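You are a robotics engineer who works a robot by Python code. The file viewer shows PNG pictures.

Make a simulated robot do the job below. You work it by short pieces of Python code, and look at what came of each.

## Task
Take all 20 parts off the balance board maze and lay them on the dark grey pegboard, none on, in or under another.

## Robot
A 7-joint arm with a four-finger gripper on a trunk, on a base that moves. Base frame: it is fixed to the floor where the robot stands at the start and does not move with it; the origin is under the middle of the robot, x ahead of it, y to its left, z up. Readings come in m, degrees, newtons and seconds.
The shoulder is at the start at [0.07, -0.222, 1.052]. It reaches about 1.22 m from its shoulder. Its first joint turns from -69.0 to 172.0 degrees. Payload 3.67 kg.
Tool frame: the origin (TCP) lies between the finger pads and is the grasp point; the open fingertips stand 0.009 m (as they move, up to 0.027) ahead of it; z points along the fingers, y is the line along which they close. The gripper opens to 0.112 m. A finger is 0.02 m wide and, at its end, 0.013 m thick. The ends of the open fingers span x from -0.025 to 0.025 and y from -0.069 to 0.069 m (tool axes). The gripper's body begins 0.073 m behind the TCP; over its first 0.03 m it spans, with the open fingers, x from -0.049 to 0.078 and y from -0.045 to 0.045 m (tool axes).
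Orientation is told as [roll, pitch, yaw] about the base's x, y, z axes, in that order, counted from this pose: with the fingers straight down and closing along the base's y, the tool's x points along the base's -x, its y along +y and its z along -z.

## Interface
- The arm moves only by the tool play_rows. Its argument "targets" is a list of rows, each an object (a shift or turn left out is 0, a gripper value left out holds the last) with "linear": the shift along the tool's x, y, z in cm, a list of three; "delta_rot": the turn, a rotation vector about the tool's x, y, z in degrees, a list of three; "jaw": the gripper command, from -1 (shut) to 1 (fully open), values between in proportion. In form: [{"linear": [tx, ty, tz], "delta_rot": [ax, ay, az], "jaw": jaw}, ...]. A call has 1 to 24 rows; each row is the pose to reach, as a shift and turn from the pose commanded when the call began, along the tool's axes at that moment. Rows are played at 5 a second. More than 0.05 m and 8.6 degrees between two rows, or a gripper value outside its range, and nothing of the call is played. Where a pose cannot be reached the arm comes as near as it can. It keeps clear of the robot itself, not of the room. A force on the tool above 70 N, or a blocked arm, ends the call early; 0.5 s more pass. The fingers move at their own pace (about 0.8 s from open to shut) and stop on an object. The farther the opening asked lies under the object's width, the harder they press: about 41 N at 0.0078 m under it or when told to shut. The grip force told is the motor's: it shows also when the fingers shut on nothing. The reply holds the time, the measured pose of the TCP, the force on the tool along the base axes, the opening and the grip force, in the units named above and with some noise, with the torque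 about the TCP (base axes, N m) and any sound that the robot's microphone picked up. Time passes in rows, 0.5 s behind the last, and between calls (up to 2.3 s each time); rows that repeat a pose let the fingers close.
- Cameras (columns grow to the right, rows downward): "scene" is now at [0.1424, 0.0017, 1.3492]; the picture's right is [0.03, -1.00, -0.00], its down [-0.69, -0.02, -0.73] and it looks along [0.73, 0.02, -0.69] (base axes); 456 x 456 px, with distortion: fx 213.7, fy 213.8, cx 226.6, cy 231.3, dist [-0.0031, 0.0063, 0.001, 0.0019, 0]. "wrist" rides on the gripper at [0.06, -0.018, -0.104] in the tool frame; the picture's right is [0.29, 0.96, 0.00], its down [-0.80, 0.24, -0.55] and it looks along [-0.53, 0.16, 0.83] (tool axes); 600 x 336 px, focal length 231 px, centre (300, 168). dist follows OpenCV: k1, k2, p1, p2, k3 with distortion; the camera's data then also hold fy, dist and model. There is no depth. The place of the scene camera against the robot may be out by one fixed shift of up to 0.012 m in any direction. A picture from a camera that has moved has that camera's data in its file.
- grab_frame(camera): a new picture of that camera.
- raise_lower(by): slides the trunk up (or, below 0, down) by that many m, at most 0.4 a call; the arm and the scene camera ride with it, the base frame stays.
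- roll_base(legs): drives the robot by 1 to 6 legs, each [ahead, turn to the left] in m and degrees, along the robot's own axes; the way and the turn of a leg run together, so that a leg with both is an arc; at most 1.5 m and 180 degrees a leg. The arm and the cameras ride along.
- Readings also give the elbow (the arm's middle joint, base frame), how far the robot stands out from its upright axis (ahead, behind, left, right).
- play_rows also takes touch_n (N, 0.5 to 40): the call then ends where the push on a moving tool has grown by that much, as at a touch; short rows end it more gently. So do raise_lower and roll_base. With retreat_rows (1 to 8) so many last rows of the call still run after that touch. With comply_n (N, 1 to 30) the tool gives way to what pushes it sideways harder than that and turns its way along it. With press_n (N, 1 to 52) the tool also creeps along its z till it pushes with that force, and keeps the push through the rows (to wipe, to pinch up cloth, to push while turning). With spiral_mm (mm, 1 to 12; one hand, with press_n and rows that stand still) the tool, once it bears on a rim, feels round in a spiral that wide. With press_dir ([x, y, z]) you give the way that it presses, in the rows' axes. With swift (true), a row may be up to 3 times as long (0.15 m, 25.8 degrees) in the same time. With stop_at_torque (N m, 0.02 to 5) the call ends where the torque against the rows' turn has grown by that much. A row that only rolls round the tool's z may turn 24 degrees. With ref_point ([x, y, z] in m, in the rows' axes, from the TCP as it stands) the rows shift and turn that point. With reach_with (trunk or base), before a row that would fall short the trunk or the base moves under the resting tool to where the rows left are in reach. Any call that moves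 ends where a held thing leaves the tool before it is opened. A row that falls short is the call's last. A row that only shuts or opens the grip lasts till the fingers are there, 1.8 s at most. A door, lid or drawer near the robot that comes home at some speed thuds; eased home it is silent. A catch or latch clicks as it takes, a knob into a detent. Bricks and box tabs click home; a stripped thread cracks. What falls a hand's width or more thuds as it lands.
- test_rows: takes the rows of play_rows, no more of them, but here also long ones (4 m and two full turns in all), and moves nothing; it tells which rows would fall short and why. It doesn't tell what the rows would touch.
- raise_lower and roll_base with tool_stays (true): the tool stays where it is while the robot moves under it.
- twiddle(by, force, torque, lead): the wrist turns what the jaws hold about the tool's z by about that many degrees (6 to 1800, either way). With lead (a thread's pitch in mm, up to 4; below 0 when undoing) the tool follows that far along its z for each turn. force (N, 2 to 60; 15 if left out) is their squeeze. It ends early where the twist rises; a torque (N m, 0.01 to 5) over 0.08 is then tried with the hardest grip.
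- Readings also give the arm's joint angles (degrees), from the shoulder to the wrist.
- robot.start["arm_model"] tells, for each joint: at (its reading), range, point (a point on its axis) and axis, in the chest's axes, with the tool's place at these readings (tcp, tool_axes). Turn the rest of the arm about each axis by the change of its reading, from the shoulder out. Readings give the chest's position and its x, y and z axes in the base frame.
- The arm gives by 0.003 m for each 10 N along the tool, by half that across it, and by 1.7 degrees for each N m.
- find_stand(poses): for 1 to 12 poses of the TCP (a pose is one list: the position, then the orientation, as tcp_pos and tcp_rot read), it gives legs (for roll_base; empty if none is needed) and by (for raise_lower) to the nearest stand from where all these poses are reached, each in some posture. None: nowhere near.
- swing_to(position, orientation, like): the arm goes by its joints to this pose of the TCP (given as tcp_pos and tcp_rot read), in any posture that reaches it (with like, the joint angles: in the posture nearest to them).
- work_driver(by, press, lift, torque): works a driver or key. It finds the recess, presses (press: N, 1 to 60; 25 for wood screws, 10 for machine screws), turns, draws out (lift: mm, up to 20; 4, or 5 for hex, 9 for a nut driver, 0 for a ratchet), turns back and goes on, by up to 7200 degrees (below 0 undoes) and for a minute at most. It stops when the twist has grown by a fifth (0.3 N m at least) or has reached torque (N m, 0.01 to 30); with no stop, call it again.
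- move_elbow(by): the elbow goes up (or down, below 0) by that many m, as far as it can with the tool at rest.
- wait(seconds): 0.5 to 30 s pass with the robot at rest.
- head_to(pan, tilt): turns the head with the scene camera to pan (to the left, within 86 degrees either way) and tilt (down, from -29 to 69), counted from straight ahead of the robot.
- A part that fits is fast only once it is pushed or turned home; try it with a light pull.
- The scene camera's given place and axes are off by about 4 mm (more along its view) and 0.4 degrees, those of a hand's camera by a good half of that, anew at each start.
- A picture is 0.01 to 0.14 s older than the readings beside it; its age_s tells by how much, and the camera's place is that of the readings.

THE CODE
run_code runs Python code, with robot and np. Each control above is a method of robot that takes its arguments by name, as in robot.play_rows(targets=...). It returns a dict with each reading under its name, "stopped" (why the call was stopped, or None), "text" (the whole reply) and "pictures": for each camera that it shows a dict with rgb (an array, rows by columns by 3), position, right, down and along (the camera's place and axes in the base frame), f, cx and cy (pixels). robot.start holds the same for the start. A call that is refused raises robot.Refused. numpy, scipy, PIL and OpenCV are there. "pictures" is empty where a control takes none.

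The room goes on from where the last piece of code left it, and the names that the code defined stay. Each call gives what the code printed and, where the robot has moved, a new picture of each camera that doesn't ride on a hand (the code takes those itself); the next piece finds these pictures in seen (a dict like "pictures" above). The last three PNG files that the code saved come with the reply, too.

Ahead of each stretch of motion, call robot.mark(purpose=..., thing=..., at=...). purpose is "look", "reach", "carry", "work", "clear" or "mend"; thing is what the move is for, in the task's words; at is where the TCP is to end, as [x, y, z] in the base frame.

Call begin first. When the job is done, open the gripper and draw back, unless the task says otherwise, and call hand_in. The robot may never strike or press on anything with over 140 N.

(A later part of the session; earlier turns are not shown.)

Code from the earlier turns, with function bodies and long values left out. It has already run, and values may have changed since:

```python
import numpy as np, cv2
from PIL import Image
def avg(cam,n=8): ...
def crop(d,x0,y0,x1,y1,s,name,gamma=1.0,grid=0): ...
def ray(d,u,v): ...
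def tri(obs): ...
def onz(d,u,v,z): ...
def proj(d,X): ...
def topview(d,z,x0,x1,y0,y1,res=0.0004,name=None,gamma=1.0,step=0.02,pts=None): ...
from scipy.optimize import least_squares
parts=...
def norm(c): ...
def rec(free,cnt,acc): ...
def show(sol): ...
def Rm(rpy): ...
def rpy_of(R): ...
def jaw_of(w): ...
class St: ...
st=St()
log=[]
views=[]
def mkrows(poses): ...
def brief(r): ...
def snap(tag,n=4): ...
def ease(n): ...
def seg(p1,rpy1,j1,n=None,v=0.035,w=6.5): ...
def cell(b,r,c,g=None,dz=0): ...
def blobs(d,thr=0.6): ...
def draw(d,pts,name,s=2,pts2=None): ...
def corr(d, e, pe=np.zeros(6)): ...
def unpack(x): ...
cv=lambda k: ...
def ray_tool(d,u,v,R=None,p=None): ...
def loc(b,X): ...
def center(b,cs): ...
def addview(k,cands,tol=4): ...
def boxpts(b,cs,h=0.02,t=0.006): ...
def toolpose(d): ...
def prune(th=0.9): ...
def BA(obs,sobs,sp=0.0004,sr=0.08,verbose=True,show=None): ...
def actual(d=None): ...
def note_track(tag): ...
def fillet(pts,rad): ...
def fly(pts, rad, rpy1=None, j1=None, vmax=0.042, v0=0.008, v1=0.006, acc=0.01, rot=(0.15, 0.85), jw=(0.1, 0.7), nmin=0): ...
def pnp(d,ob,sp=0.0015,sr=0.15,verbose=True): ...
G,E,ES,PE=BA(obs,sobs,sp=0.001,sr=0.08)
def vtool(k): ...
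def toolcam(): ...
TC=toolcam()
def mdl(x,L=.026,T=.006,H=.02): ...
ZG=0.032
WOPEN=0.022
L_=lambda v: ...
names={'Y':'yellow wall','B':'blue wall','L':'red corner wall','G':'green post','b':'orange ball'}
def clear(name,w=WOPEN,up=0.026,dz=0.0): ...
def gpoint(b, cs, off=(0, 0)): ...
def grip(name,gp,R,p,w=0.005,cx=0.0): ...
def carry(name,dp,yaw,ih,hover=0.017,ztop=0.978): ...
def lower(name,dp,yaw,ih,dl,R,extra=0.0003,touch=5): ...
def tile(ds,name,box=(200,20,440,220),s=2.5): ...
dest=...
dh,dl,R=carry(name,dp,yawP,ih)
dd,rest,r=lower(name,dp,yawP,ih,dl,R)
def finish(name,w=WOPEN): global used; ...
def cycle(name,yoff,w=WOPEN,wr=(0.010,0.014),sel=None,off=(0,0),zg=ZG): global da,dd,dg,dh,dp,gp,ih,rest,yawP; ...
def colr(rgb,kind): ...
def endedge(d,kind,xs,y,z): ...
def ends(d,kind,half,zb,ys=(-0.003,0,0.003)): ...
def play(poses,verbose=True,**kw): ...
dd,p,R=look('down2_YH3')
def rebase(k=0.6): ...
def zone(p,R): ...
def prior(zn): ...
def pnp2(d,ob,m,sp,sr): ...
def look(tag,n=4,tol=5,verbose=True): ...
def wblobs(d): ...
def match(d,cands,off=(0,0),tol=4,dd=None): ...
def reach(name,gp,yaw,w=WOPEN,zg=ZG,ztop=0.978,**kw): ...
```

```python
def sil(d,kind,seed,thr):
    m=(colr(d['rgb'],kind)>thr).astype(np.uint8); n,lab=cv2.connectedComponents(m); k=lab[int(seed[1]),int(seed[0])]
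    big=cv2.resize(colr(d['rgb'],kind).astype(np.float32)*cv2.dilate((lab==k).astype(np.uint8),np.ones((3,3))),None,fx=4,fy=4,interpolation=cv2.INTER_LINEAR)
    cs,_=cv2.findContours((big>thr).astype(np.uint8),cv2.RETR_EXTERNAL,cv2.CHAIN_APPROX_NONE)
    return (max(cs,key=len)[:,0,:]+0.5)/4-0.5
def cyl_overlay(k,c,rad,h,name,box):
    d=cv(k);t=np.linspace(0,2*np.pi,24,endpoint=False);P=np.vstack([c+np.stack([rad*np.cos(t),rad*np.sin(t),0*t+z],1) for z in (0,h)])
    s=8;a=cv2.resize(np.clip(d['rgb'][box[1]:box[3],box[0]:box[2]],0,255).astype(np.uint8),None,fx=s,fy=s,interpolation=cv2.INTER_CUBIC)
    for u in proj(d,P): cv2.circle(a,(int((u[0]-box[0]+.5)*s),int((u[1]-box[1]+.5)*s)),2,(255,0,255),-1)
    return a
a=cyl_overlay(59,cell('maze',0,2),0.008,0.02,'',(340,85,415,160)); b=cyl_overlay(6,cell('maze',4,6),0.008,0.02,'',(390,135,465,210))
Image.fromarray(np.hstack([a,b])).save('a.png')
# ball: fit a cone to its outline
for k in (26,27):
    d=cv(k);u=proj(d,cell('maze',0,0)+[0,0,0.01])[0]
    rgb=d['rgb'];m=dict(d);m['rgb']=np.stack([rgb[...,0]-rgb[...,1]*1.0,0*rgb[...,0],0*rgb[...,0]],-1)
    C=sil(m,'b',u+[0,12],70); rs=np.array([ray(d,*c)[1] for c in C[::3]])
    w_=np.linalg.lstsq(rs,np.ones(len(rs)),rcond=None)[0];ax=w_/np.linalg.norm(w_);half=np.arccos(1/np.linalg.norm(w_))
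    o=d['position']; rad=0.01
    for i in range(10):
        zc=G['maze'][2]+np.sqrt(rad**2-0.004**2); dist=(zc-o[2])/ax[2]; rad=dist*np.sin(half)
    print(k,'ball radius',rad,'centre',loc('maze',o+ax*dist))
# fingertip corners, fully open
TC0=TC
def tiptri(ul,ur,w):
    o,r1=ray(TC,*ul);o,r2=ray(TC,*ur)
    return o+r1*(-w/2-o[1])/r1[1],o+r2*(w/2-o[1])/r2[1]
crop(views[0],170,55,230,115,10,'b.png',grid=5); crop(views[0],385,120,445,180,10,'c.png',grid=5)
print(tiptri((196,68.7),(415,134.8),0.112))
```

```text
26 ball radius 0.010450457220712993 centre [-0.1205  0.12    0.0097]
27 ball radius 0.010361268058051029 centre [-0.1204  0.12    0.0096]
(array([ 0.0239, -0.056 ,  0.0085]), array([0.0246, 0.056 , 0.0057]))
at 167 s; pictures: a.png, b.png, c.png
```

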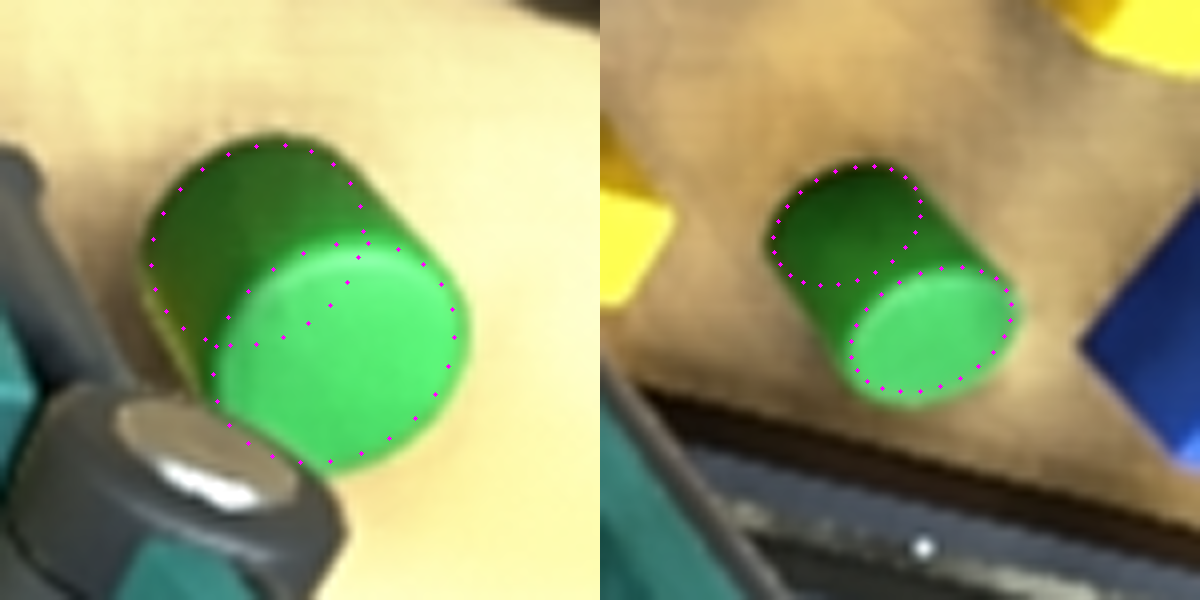

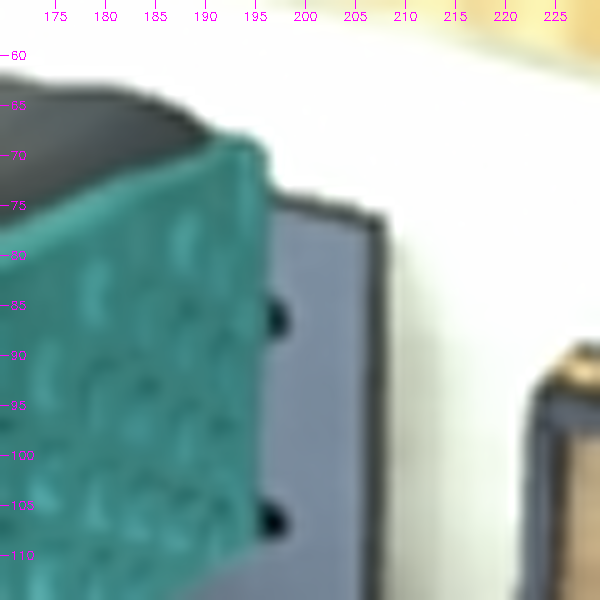

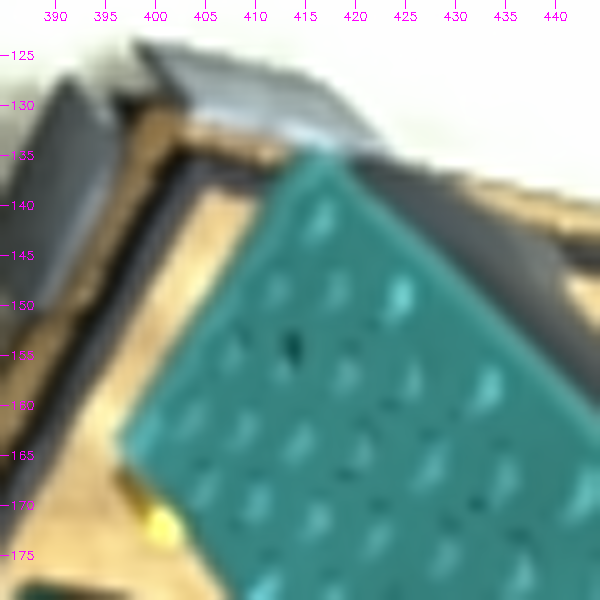

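```python
finish('BV2'); rebase(0.15)
name='G2'; gp=gpoint('maze',parts[name]); dp=gpoint('peg',dest[name]); yawP=G['peg'][3]
da,p,R=reach(name,gp,G['maze'][3],0.030,0.032)
def grip1(name,gp,R,p,w):
    e=R.T@(gp-p); sh=R@np.array([e[0],e[1],0])
    if np.linalg.norm(sh)<0.0007: rows=[(st.p.copy(),st.R,jaw_of(w))]
    else: rows=[(st.p+sh,st.R,jaw_of(0.022)),(st.p+sh,st.R,jaw_of(w))]
    r=play(rows); d,p,R=look('grip_'+name)
    ih=R.T@(gp-p); print('in hand (mm)',np.round(ih*1e3,2))
    return d,ih,r
e=R.T@(gp-p)
if np.abs(e[:2]).max()<0.004 and not st.last['stopped']:
    dg,ih,r=grip1(name,gp,R,p,0.010)
    tile([da,dg],'a.png',box=(250,70,390,230),s=5)
```

```text
t=168.3 p=[0.69, -0.2042, 0.9248] rot=[0.0, -0.1, 3.6] F=[0.1, 0.7, 0.6] M=[0.0, -0.01, 0.05] w=0.0225 g=0.1 stop=None
rebase mm [-0.04 -0.08 -0.08]
t=171.9 p=[0.7243, 0.2105, 0.9253] rot=[-0.2, 0.0, 3.4] F=[0.2, -0.3, -0.1] M=[-0.01, 0.0, 0.03] w=0.0292 g=0.0 stop=None
view 70 at_G2 n 17 pe [-0.51 -0.52 -0.43] bias [-1.67 -0.09 -1.18] rpy [-0.13  0.03  3.56]
rows 16 grasp point in tool (mm) [-1.64 -0.89 30.82]
t=172.9 p=[0.726, 0.2094, 0.9246] rot=[-0.2, 0.0, 3.4] F=[-0.1, 1.0, -0.8] M=[-0.02, -0.03, -0.01] w=0.0148 g=20.0 stop=None
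view 71 grip_G2 n 16 pe [-0.06 -0.26  0.46] bias [-2.01 -0.68 -0.49] rpy [-0.1   0.03  3.56]
in hand (mm) [-0.38  0.55 31.51]
at 173 s; pictures: scene, a.png
```

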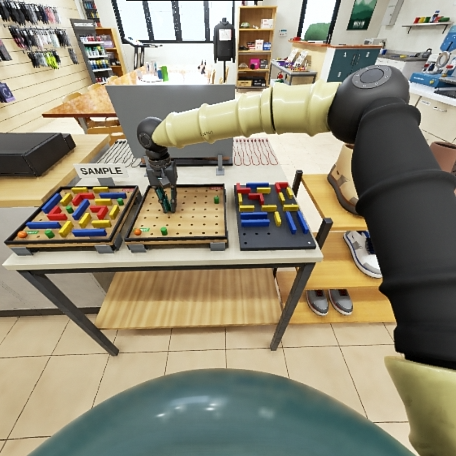

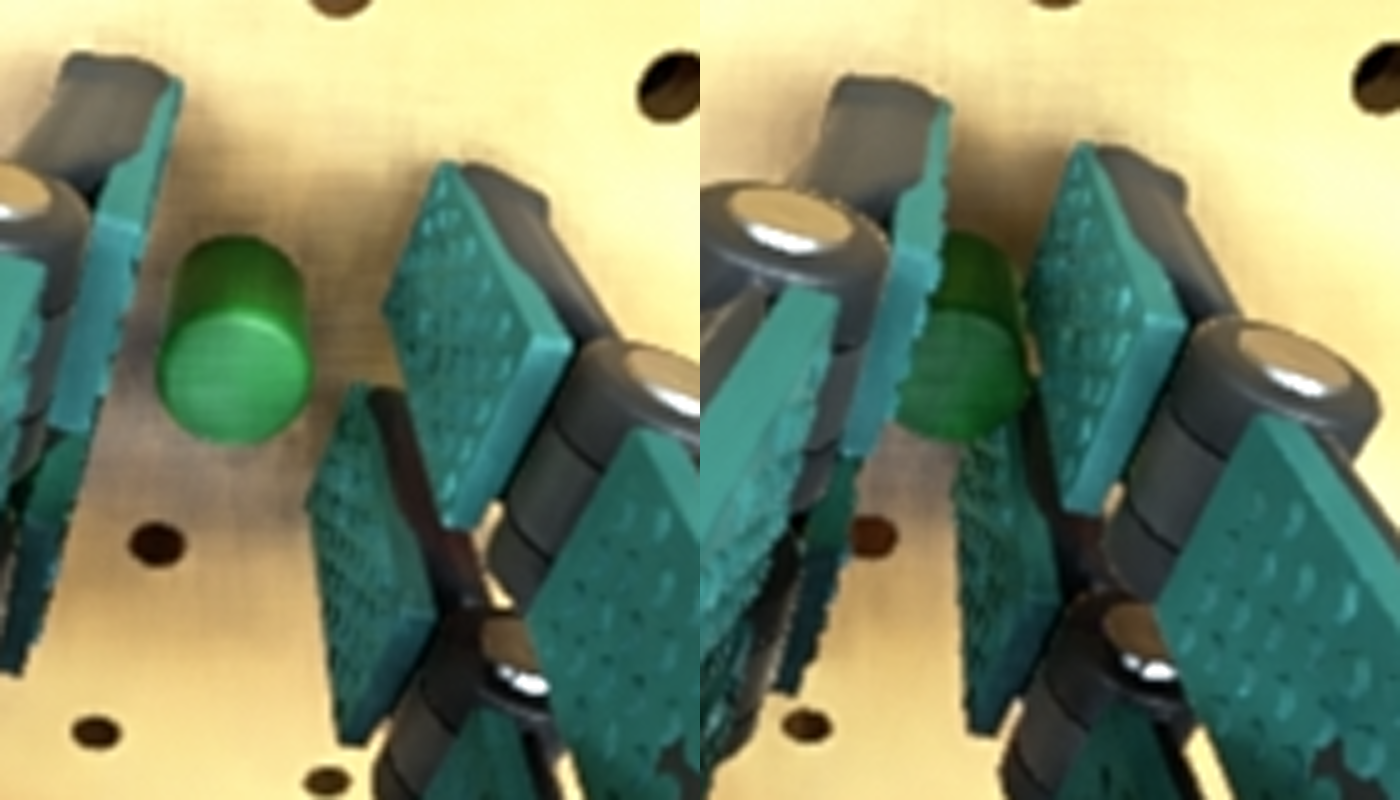

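```python
def place1(name):
    global dh,dd,rest
    w0=st.last['grip_width']
    dh,dl,R=carry(name,dp,yawP,ih)
    if st.last['stopped'] or abs(st.last['grip_width']-w0)>0.001 or np.abs(dl[:2]).max()>0.004: tile([dg,dh],'a.png'); print('HALT at hover'); return False
    dd,rest,r=lower(name,dp,yawP,ih,dl,R)
    tile([dg,dh,dd],'a.png',box=(220,0,420,240),s=2.5)
    ok=abs(rest[2])<0.002; print('OK' if ok else 'NOT DOWN'); return ok
ih[:2]=[-0.0002,0.0003]
place1(name)
```

```text
t=175.9 p=[0.6407, -0.0465, 0.9129] rot=[-0.2, 0.0, 3.4] F=[-0.6, 0.2, -1.6] M=[0.01, 0.03, 0.01] w=0.0148 g=20.3 stop=None
view 72 hov_G2 n 16 pe [ 0.16 -1.2  -0.37] bias [ 0.38 -1.04 -1.77] rpy [-0.06 -0.02  3.47]
rows 13 to go (mm) [ -0.39   1.07 -15.23]
t=177.2 p=[0.64, -0.0471, 0.8989] rot=[-0.2, 0.0, 3.4] F=[0.4, -0.1, -0.6] M=[-0.03, -0.01, -0.03] w=0.0148 g=20.0 stop=None
view 73 down_G2 n 10 pe [-0.32 -1.43 -0.87] bias [ 0.74 -0.98 -0.69] rpy [0.02 0.06 3.48]
left (mm) [-0.32 -0.09 -0.78]
OK
at 177 s; pictures: scene, a.png
```

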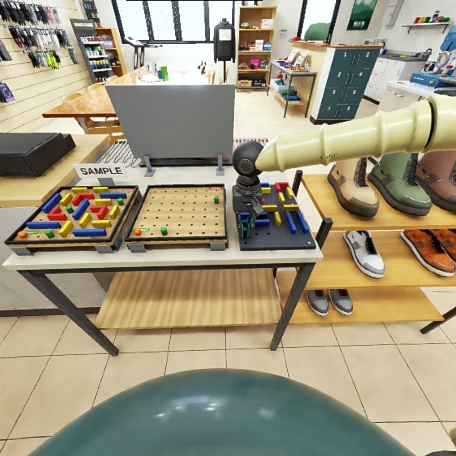

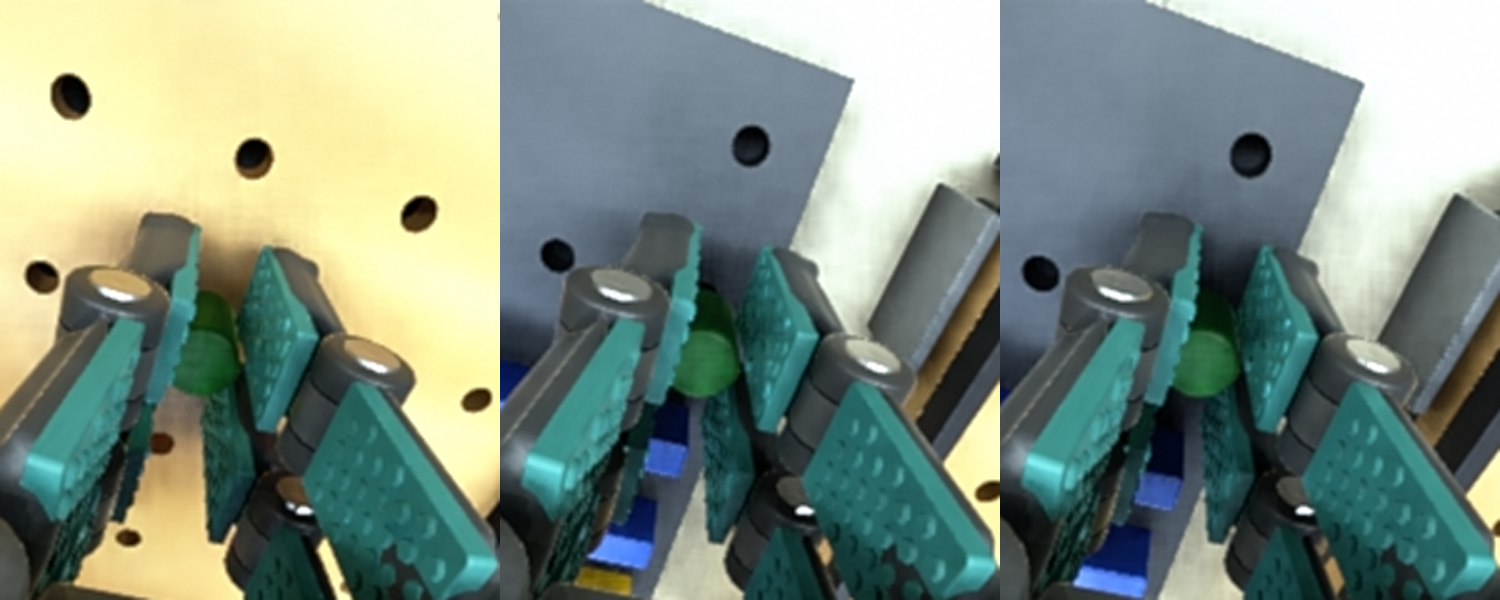

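```python
def post(nm,w,zg):
    global name,gp,dp,yawP,da,dg,ih
    name=nm; gp=gpoint('maze',parts[name]); dp=gpoint('peg',dest[name]); yawP=G['peg'][3]
    da,p,R=reach(name,gp,G['maze'][3],w,zg); e=R.T@(gp-p)
    if np.abs(e[:2]).max()>0.004 or st.last['stopped'] or np.linalg.norm(st.last['contact_force'])>4: tile([da],'a.png'); print('HALT reach'); return
    dg,ih,r=grip1(name,gp,R,p,0.010)
    if not 0.0135<r['grip_width']<0.0165: tile([da,dg],'a.png'); print('HALT grip'); return
    ih[:2]=[-0.0002,0.0003]
    return place1(name)
finish('G2',0.025); rebase(0.2)
post('G3',0.025,0.035)
```

```text
t=178.6 p=[0.6388, -0.0444, 0.9271] rot=[-0.2, 0.0, 3.4] F=[-0.4, -0.2, -0.3] M=[-0.01, 0.0, -0.01] w=0.0248 g=0.0 stop=None
rebase mm [-0.13 -0.14 -0.21]
t=181.0 p=[0.7753, 0.0506, 0.9276] rot=[-0.3, 0.1, 3.4] F=[0.1, -0.3, -0.3] M=[0.03, 0.0, -0.01] w=0.0248 g=0.2 stop=None
view 74 at_G3 n 18 pe [ 0.82 -0.5   1.21] bias [ 0.57 -0.68 -1.15] rpy [-0.19  0.11  3.54]
rows 10 grasp point in tool (mm) [ 0.54 -0.04 33.85]
t=182.0 p=[0.7754, 0.0501, 0.928] rot=[-0.3, 0.1, 3.4] F=[-0.1, -0.6, 0.9] M=[0.03, 0.03, -0.01] w=0.0148 g=19.9 stop=None
view 75 grip_G3 n 17 pe [ 0.45 -1.42 -0.05] bias [ 0.53 -1.3  -0.84] rpy [-0.13  0.16  3.52]
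in hand (mm) [ 0.43  0.55 34.16]
t=184.9 p=[0.643, -0.1278, 0.9165] rot=[-0.3, 0.1, 3.4] F=[0.0, -0.3, 0.4] M=[-0.03, 0.01, 0.01] w=0.0148 g=19.9 stop=None
view 76 hov_G3 n 11 pe [ 1.05 -0.86 -0.34] bias [-1.28 -1.59 -1.12] rpy [-0.23  0.06  3.42]
rows 12 to go (mm) [  1.31   1.73 -15.88]
t=186.2 p=[0.6449, -0.1265, 0.9] rot=[-0.2, 0.1, 3.4] F=[0.2, 0.2, -0.1] M=[-0.03, 0.02, 0.0] w=0.0148 g=19.6 stop=None
view 77 down_G3 n 6 pe [-0.6  -0.92 -0.32] bias [-0.38 -2.15 -0.56] rpy [-0.2   0.12  3.5 ]
left (mm) [-0.87  0.54 -0.25]
OK
at 186 s; pictures: scene, a.png
```

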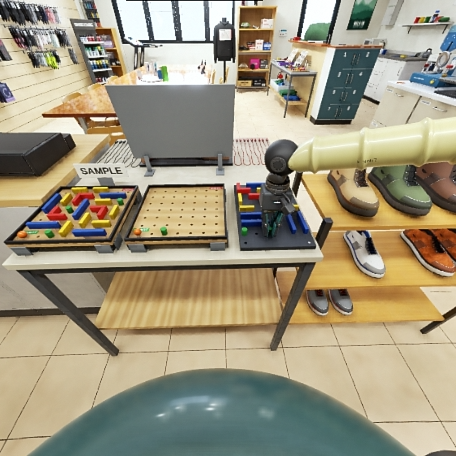

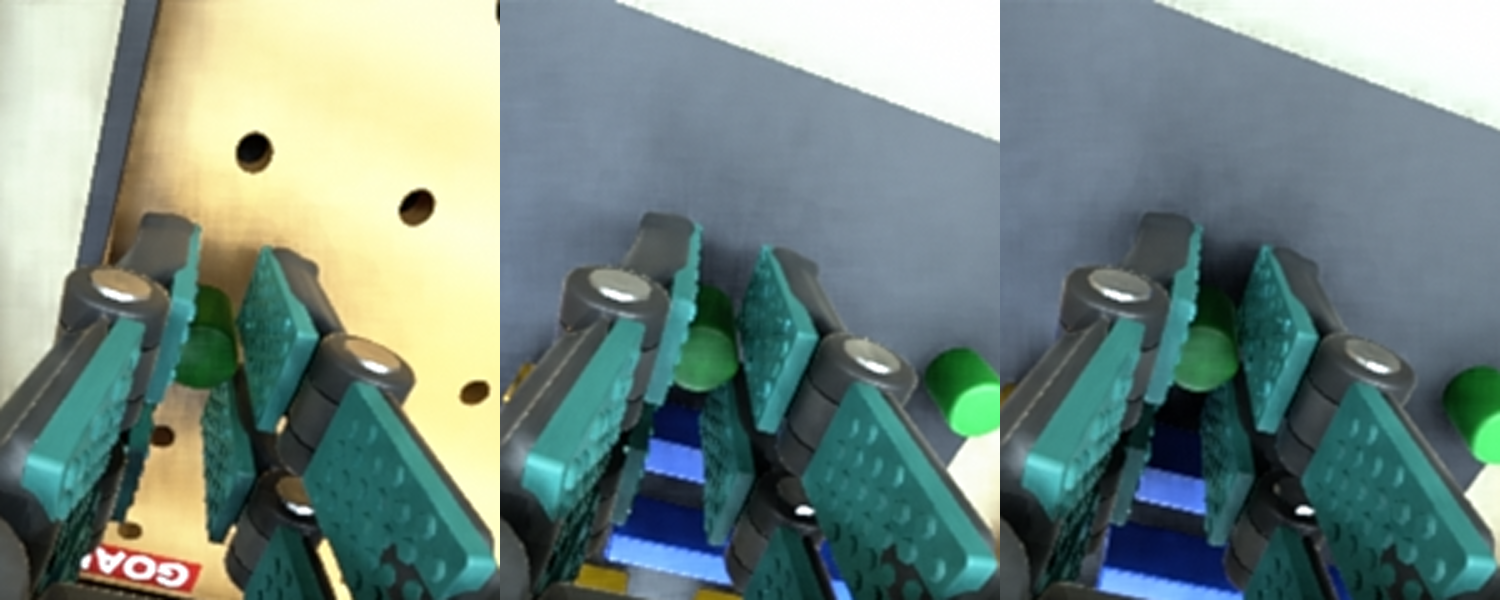

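```python
finish('G3',0.025); rebase(0.3)
post('G1',0.028,0.0355)
crop(da,0,0,600,336,2,'b.png',grid=50)
```

```text
t=188.0 p=[0.6458, -0.1257, 0.9274] rot=[-0.2, 0.1, 3.4] F=[-0.5, -0.4, -0.3] M=[0.01, -0.03, 0.02] w=0.0248 g=0.0 stop=None
rebase mm [-0.04 -0.43 -0.27]
t=191.0 p=[0.606, 0.2049, 0.9305] rot=[-0.2, -0.1, 3.4] F=[1.4, -0.2, 0.8] M=[-0.02, -0.03, -0.02] w=0.0274 g=0.0 stop=None
view 78 at_G1 n 13 pe [ 0.52 -1.4   0.7 ] bias [-1.74  0.5   0.34] rpy [-0.15 -0.07  3.57]
rows 13 grasp point in tool (mm) [-1.66 -1.4  35.84]
t=191.6 p=[0.607, 0.2031, 0.9317] rot=[-0.2, 0.0, 3.4] F=[-1.0, -0.3, 0.0] M=[-0.01, 0.03, -0.01] w=0.0144 g=19.2 stop=None
view 79 grip_G1 n 12 pe [ 0.33 -2.95  0.35] bias [-1.53  0.56  1.3 ] rpy [-0.12  0.02  3.55]
in hand (mm) [ 0.15 -0.06 36.8 ]
t=194.4 p=[0.6004, -0.0492, 0.9193] rot=[-0.2, -0.1, 3.4] F=[-0.2, -0.1, -0.5] M=[0.0, 0.04, 0.0] w=0.0144 g=19.2 stop=None
view 80 hov_G1 n 11 pe [ 0.65 -2.39  0.06] bias [ 0.64 -0.72 -0.43] rpy [-0.12 -0.04  3.46]
rows 12 to go (mm) [ -0.66   0.79 -16.57]
t=195.6 p=[0.5995, -0.0492, 0.9029] rot=[-0.2, -0.1, 3.4] F=[0.3, -0.5, 0.6] M=[0.01, -0.01, 0.03] w=0.0144 g=19.3 stop=None
view 81 down_G1 n 6 pe [ 0.66 -1.63 -0.17] bias [ 0.66 -0.77  0.48] rpy [-0.12 -0.01  3.45]
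left (mm) [-0.    0.05 -0.61]
OK
at 196 s; pictures: scene, a.png, b.png
```

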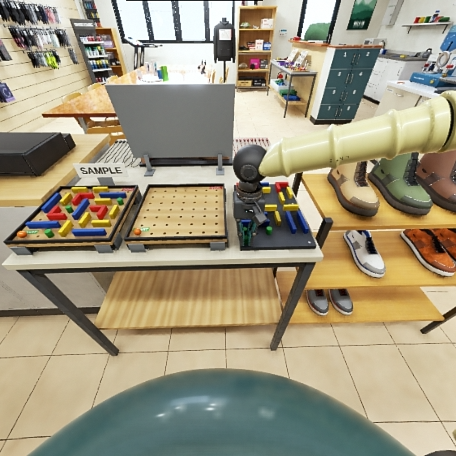

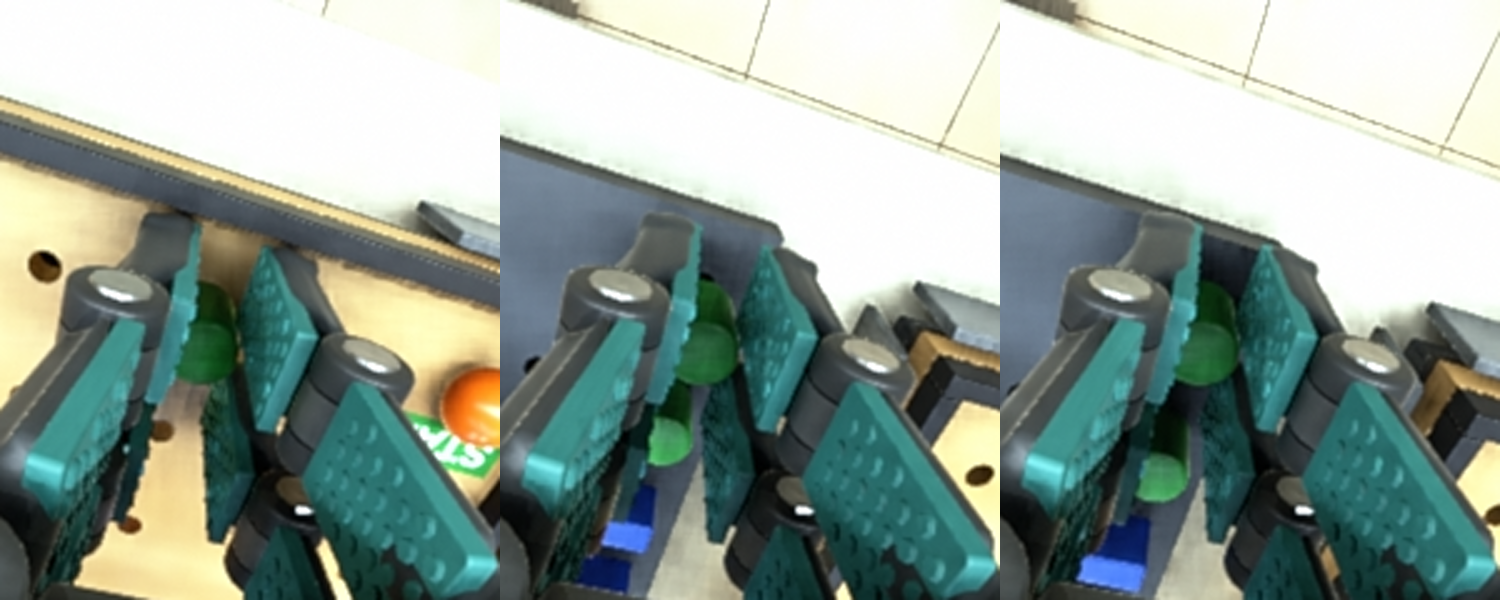

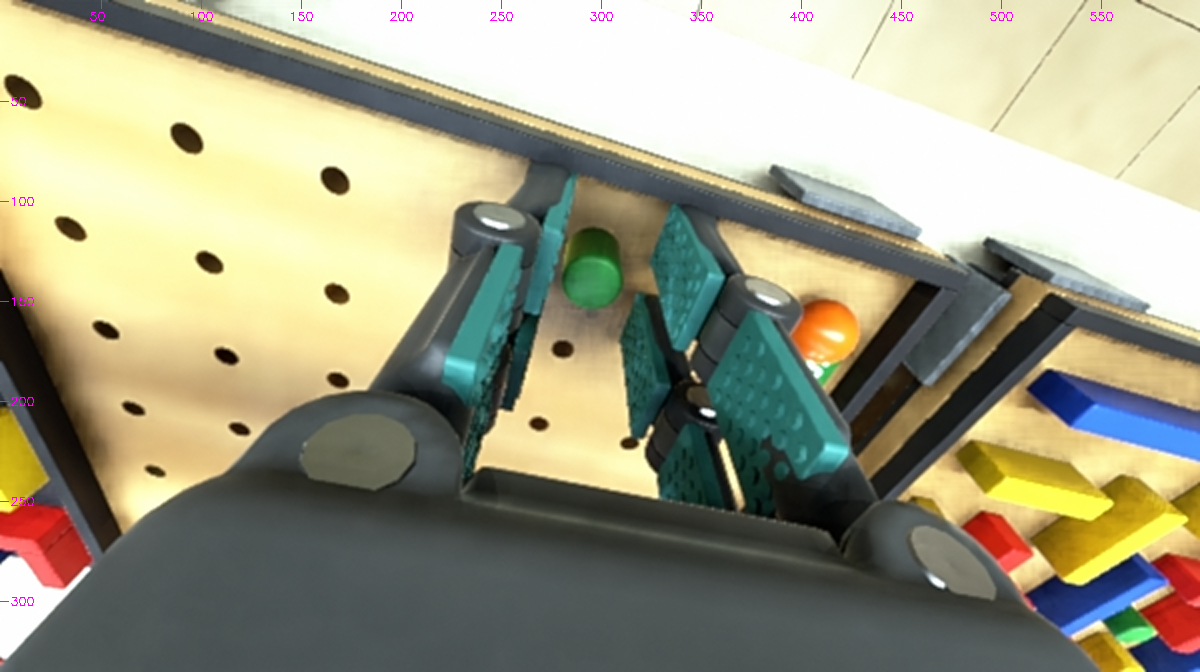

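```python
finish('G1',0.025); rebase(0.3)
name='ball'; gp=gpoint('maze',parts[name]); dp=gpoint('peg',dest[name]); yawP=G['peg'][3]
da,p,R=reach(name,gp,G['maze'][3],0.029,0.039)
crop(da,200,40,440,230,5,'a.png',grid=10)
def ballfit(d):
    rgb=d['rgb'];m=dict(d);m['rgb']=np.stack([rgb[...,0]-rgb[...,1],0*rgb[...,0],0*rgb[...,0]],-1); return m
print(proj(cv(len(views)-1),gp+[0,0,0.0093]))
```

```text
t=197.1 p=[0.5989, -0.0477, 0.9298] rot=[-0.2, -0.1, 3.4] F=[-0.8, 0.1, 0.2] M=[-0.02, -0.02, 0.0] w=0.0247 g=0.0 stop=None
rebase mm [-0.15 -0.03  0.13]
t=200.0 p=[0.5989, 0.283, 0.9326] rot=[0.0, 0.2, 3.4] F=[-0.5, -0.3, 2.7] M=[-0.05, 0.09, 0.0] w=0.0287 g=0.0 stop=None
view 82 at_ball n 18 pe [-1.6  -1.11 -0.81] bias [-2.14  0.15  0.36] rpy [0.02 0.24 3.57]
rows 13 grasp point in tool (mm) [-2.32 -1.32 39.35]
[[295.8447 131.1211]]
at 200 s; pictures: scene, a.png
```

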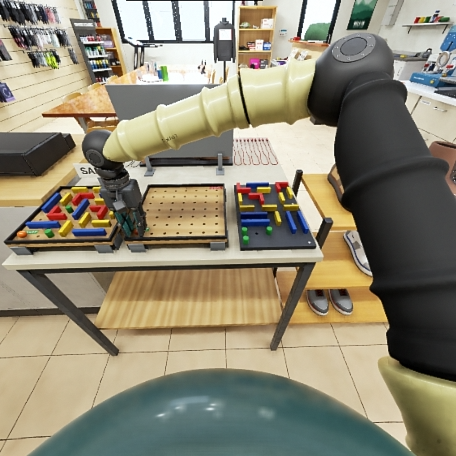

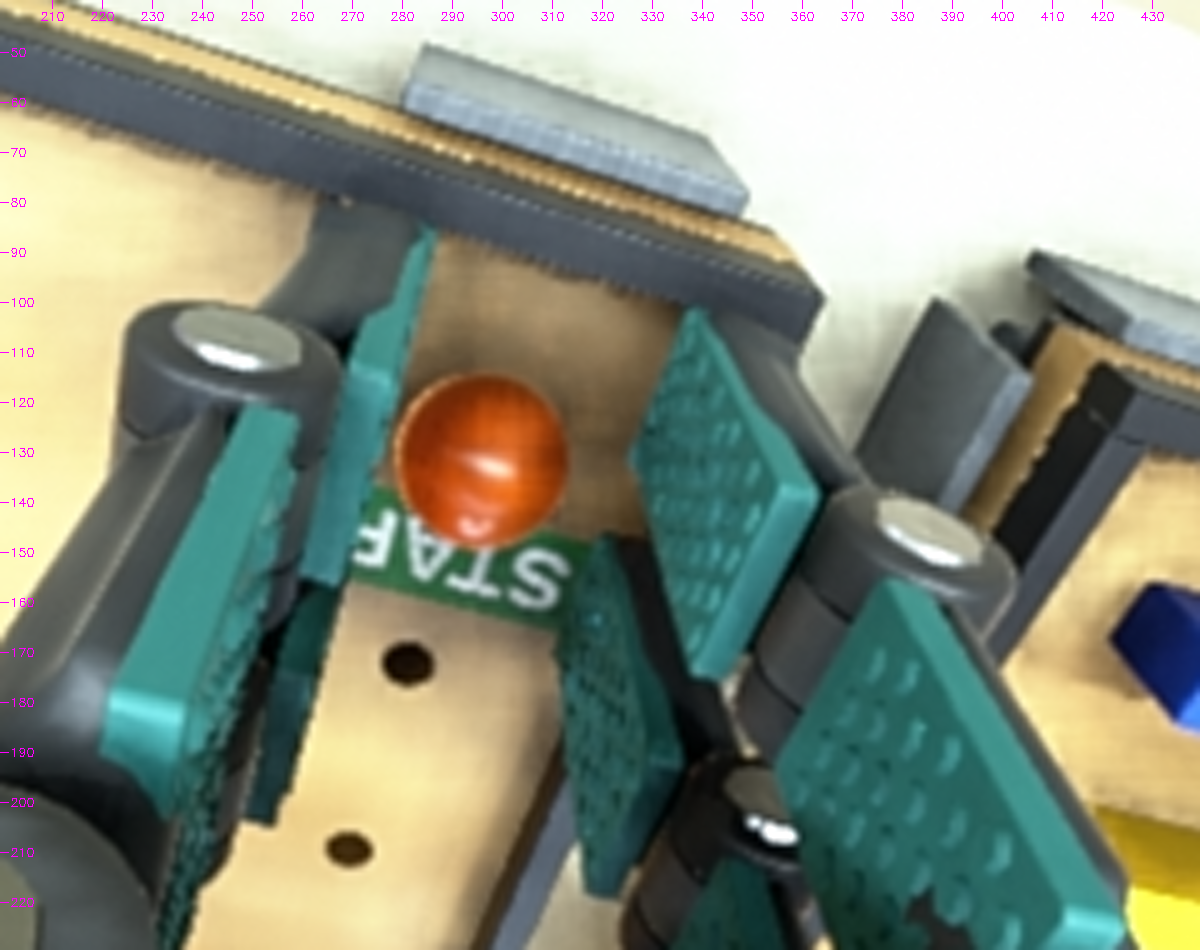

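```python
crop(views[78],445,115,505,165,14,'a.png',grid=5,gamma=0.8)
crop(views[82],325,70,385,120,14,'b.png',grid=5,gamma=0.8)
crop(views[26],0,0,600,336,2,'c.png',grid=50)
print(robot.grab_frame(camera='wrist')['text'])
for l in log[-8:]: print(l['contact_force'],l['moment'])
```

```text
taken
[0.2, 0.2, -0.1] [-0.03, 0.02, 0.0]
[-0.5, -0.4, -0.3] [0.01, -0.03, 0.02]
[1.4, -0.2, 0.8] [-0.02, -0.03, -0.02]
[-1.0, -0.3, 0.0] [-0.01, 0.03, -0.01]
[-0.2, -0.1, -0.5] [0.0, 0.04, 0.0]
[0.3, -0.5, 0.6] [0.01, -0.01, 0.03]
[-0.8, 0.1, 0.2] [-0.02, -0.02, 0.0]
[-0.5, -0.3, 2.7] [-0.05, 0.09, 0.0]
at 200 s; pictures: a.png, b.png, c.png
```

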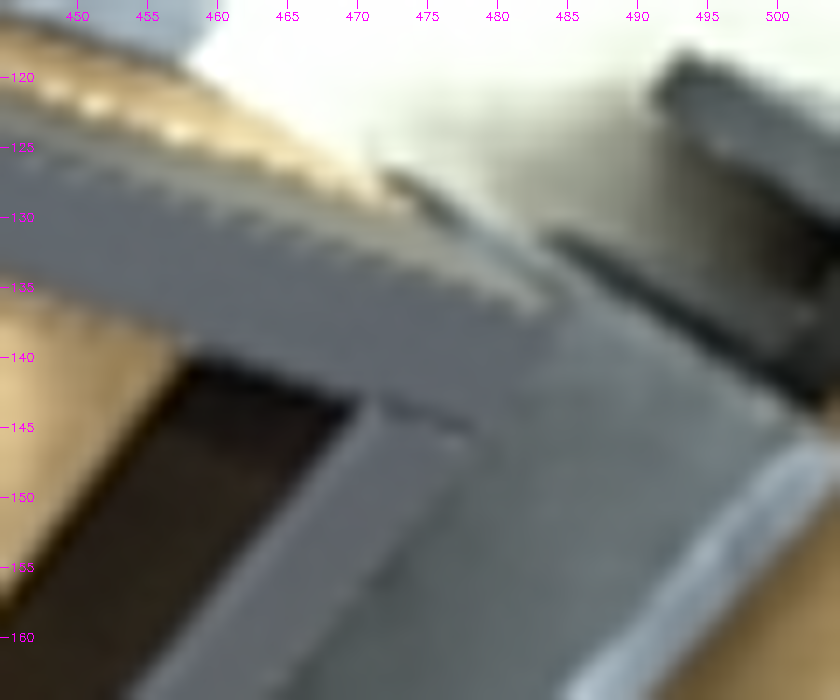

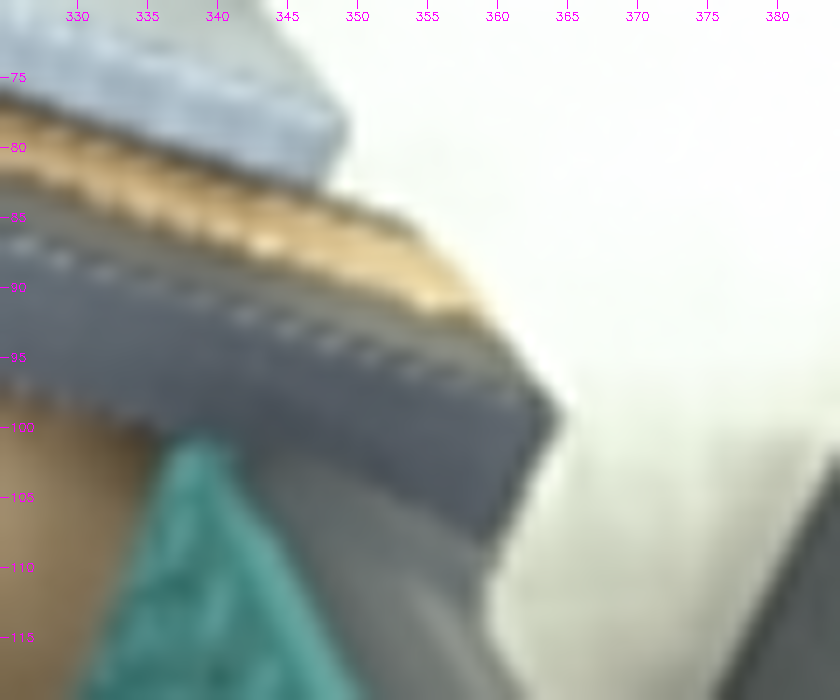

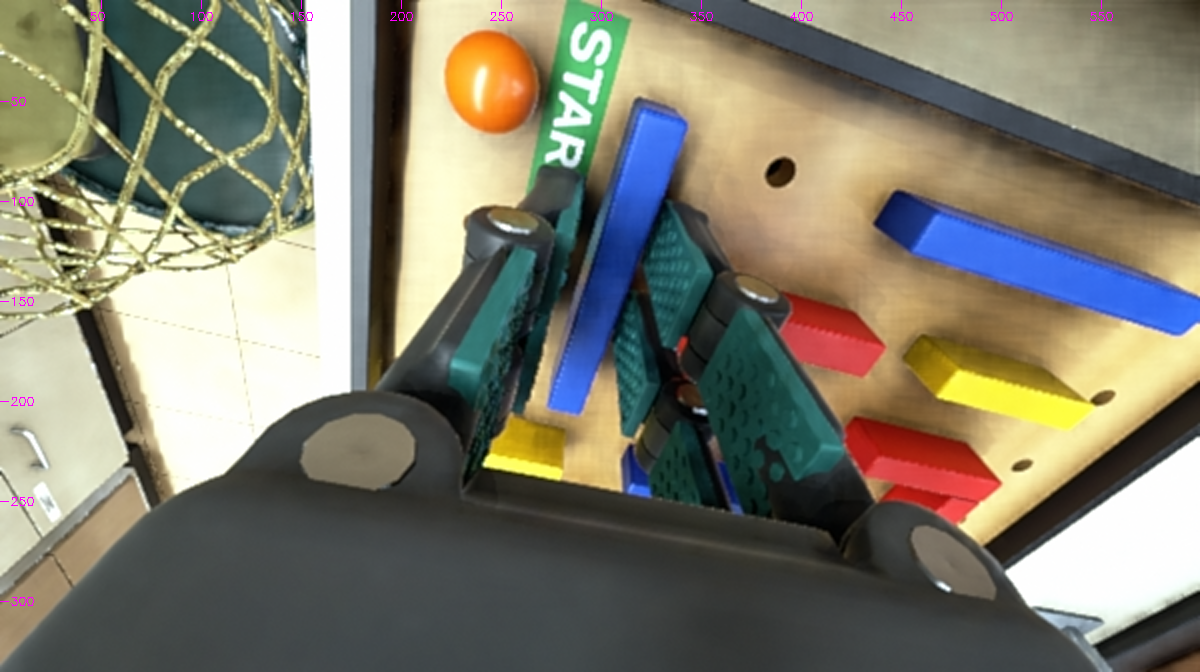

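```python
def edgefit(obsl,axis):
    A=[];b=[]
    for k,uv in obsl:
        o,r=ray(cv(k),*uv); o2=loc('maze',o); r2=loc('maze',o+r)-o2
        n=np.array([r2[2],-r2[axis]]); n/=np.linalg.norm(n); A.append(n); b.append(n@np.array([o2[axis],o2[2]]))
    x,res,_,_=np.linalg.lstsq(np.array(A),np.array(b),rcond=None); return x*1e3,(np.array(A)@x-b)*1e3
g=views[26]['rgb'].mean(2)
for v in (20,100,170): print(v,np.round(g[v,170:208]).astype(int))
print('near inner top',edgefit([(26,(187,20)),(26,(184,170)),(82,(325,97.2)),(82,(335,100)),(78,(445,135.2)),(78,(470,143))],0))
print('near outer top',edgefit([(26,(174.5,20)),(26,(175.5,170)),(82,(325,86)),(82,(364,99)),(78,(445,125)),(78,(483,137))],0))
print('left inner top',edgefit([(26,(380,23)),(26,(550,83)),(78,(470,143)),(78,(453,164))],1))
print('outer corner',loc('maze',tri([(cv(78),483.5,137),(cv(82),364.7,99.3)])[0]))
```

```text
20 [255 254 255 255 253 164 150 161 159 160 161 160 160 158 154 157 154 101
  45  36  37  33  29  26  24  21  18  15  14  14  16  21  27  36  50  69
 111 157]
100 [255 255 255 255 255 181 147 158 157 158 158 157 155 155 153 103  45  34
  35  31  27  26  24  20  12  12  15  23  32  45  66 118 190 212 217 223
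 229 234]
170 [255 255 255 255 255 184 136 147 145 144 143 142 142 115  63  58  59  55
  50  44  38  30  29  33  43  52  71 138 211 222 225 227 235 241 228 151
  88  74]
near inner top (array([-146.2555,   12.2343]), array([-0.1241,  0.1251,  0.0601, -0.1027,  0.0188,  0.0227]))
near outer top (array([-151.7932,   11.7118]), array([-0.182 ,  0.1823, -0.0916,  0.1766,  0.0027, -0.0883]))
left inner top (array([145.7896,  11.3301]), array([-0.6957,  0.7052,  0.009 , -0.0214]))
outer corner [-0.1513  0.1526  0.0096]
at 200 s; pictures: none, as the robot has not moved
```

```python
p,R=da['vp'],da['vR']
want=np.array([0.0012,0.0013,0.031])   # the ball's hole in the tool frame at the end
dl=gp-(p+R@want); print(dl*1e3)
p0=st.p.copy(); j=jaw_of(0.0245)
robot.mark(purpose='reach',thing='orange ball on the maze',at=L_(p0+dl))
r=play([(p0+dl*[1,1,0],st.R,j),(p0+dl*[1,1,0.2],st.R,j),(p0+dl*[1,1,0.6],st.R,j),(p0+dl,st.R,j)],touch_n=4)
db,p,R=look('low_ball'); print('hole in tool',R.T@(gp-p)*1e3, proj(cv(len(views)-1),gp+[0,0,0.0093]))
crop(db,200,40,440,230,5,'a.png',grid=10)
```

```text
[ 3.6445 -2.398  -8.3608]
t=201.3 p=[0.6063, 0.2803, 0.9247] rot=[0.0, 0.2, 3.4] F=[0.1, 0.2, -0.2] M=[-0.03, 0.0, 0.01] w=0.0239 g=0.5 stop=None
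view 83 low_ball n 11 pe [-0.85 -3.14  0.39] bias [-0.29 -1.03  0.56] rpy [0.05 0.21 3.56]
hole in tool [ 2.9914  2.5723 31.2158] [[304.5033 130.8261]]
at 202 s; pictures: scene, a.png
```

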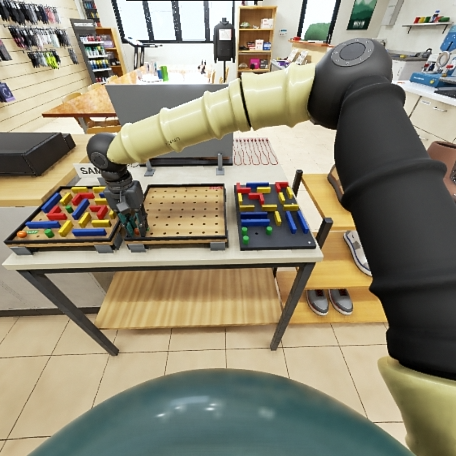

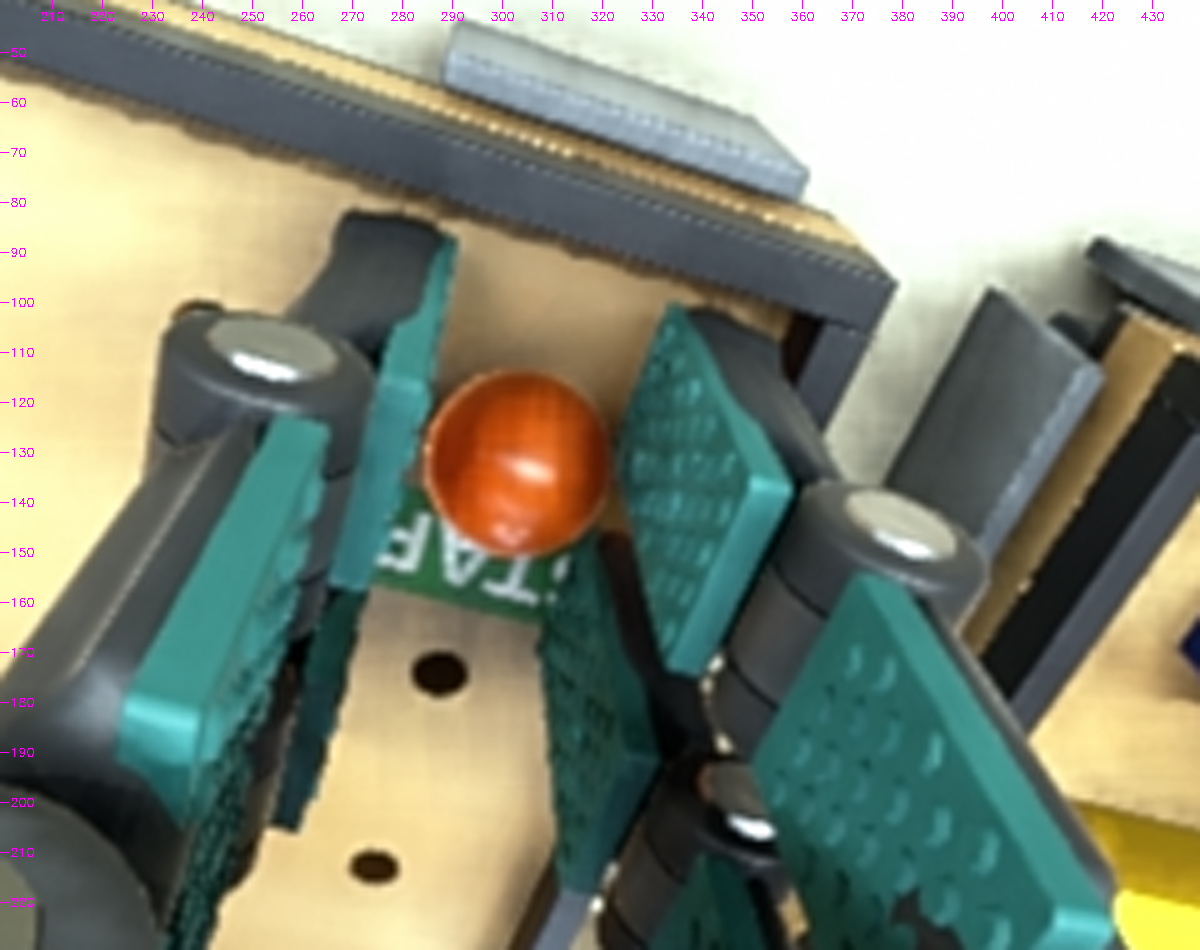

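```python
p0=st.p.copy(); sh=R@np.array([0.0018,0.0017,0])
r=play([(p0+sh,st.R,jaw_of(0.0205)),(p0+sh,st.R,jaw_of(0.013))])
dg,p,R=look('grip_ball'); ih=R.T@(gp-p); print('hole in tool',ih*1e3)
print('ball if centred',proj(TC,[0,0,ih[2]-0.0093]))
crop(dg,200,40,440,230,5,'a.png',grid=10)
```

```text
t=202.3 p=[0.6037, 0.281, 0.9246] rot=[0.1, 0.2, 3.4] F=[0.0, 0.2, 1.0] M=[0.04, 0.02, -0.02] w=0.0213 g=32.0 stop=None
view 84 grip_ball n 13 pe [-0.65 -0.27  0.4 ] bias [-0.57 -1.8   0.5 ] rpy [0.11 0.19 3.59]
hole in tool [ 0.8674  1.5967 31.1551]
ball if centred [[298.8586 134.1806]]
at 202 s; pictures: scene, a.png
```

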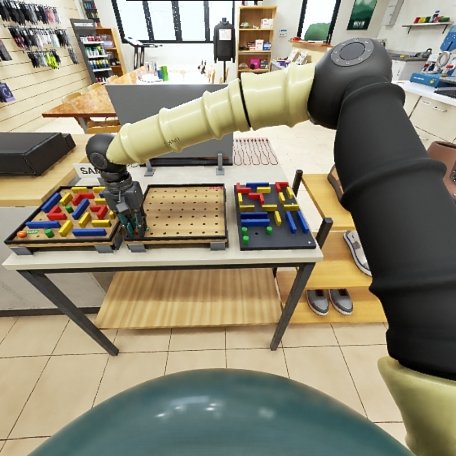

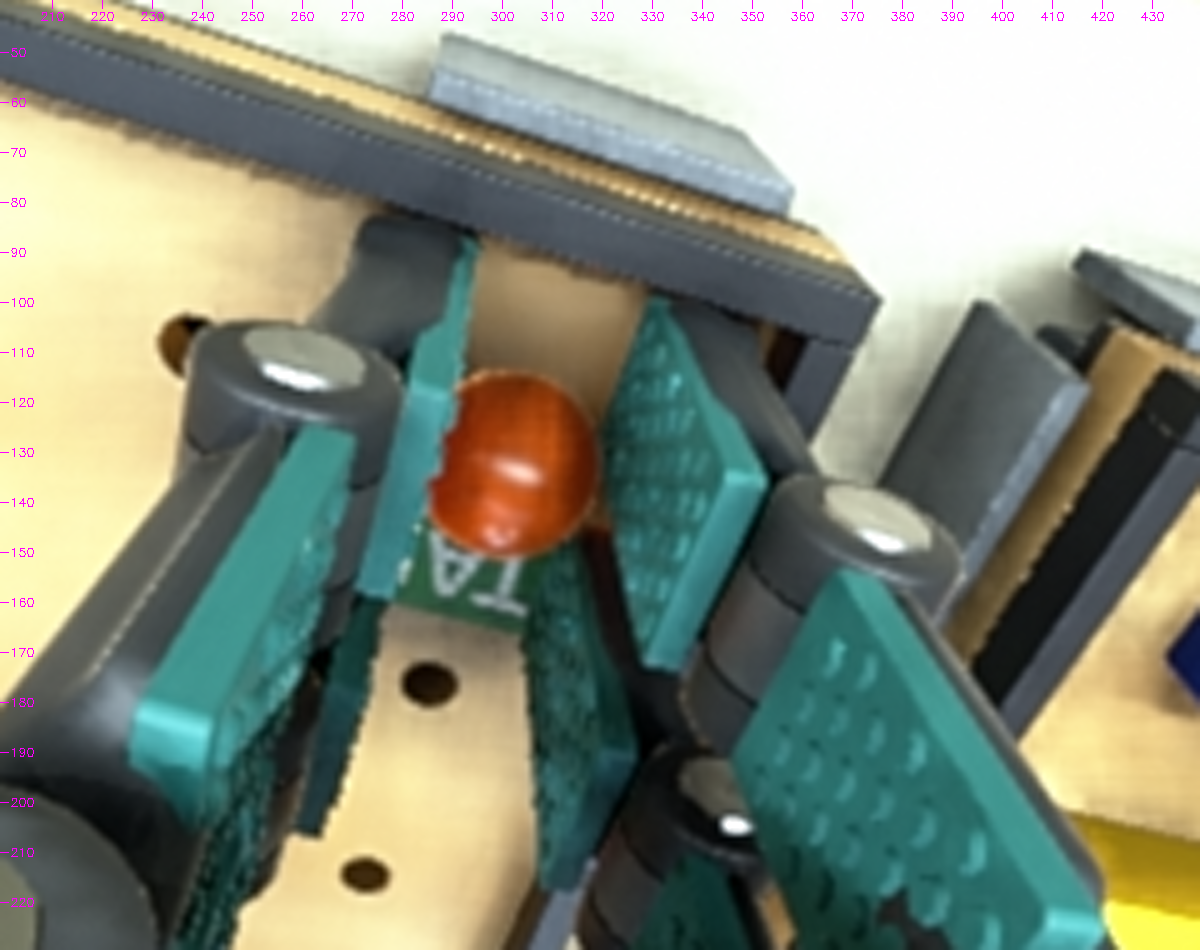

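```python
def ballctr(d,z):
    rgb=d['rgb'];c=(rgb[...,0]-rgb[...,1]).astype(np.float32)
    m=(c>45).astype(np.uint8);m[:100]=0;m[165:]=0;m[:,:275]=0;m[:,330:]=0
    cs,_=cv2.findContours(m,cv2.RETR_EXTERNAL,cv2.CHAIN_APPROX_NONE);C=max(cs,key=len)[:,0,:].astype(float)
    C=C[C[:,0]>294]
    s=least_squares(lambda x:np.linalg.norm(C-x[:2],axis=1)-x[2],[301,132,18],loss='soft_l1',f_scale=0.5)
    o,r_=ray(TC,*s.x[:2]); return s.x,o+r_*(z-o[2])/r_[2]
zc=ih[2]-0.0102
print(ballctr(dg,zc))
ih[:2]=ballctr(dg,zc)[1][:2]
dh,dl,R=carry(name,dp,yawP,ih,hover=0.012)
print(ballctr(dh,zc))
tile([dg,dh],'a.png',box=(220,40,400,230),s=4)
```

```text
(array([300.3278, 132.3289,  17.9511]), array([0.0018, 0.0004, 0.021 ]))
t=205.8 p=[0.6454, -0.0876, 0.909] rot=[0.1, 0.2, 3.4] F=[-0.2, -0.8, -0.8] M=[-0.04, -0.05, 0.04] w=0.0213 g=31.4 stop=None
view 85 hov_ball n 11 pe [ 0.45 -0.9  -0.45] bias [ 1.19 -0.74 -1.28] rpy [0.09 0.22 3.43]
rows 15 to go (mm) [ -1.07   0.7  -10.73]
(array([299.5874, 132.9585,  18.1898]), array([0.0013, 0.0001, 0.021 ]))
at 206 s; pictures: scene, a.png
```

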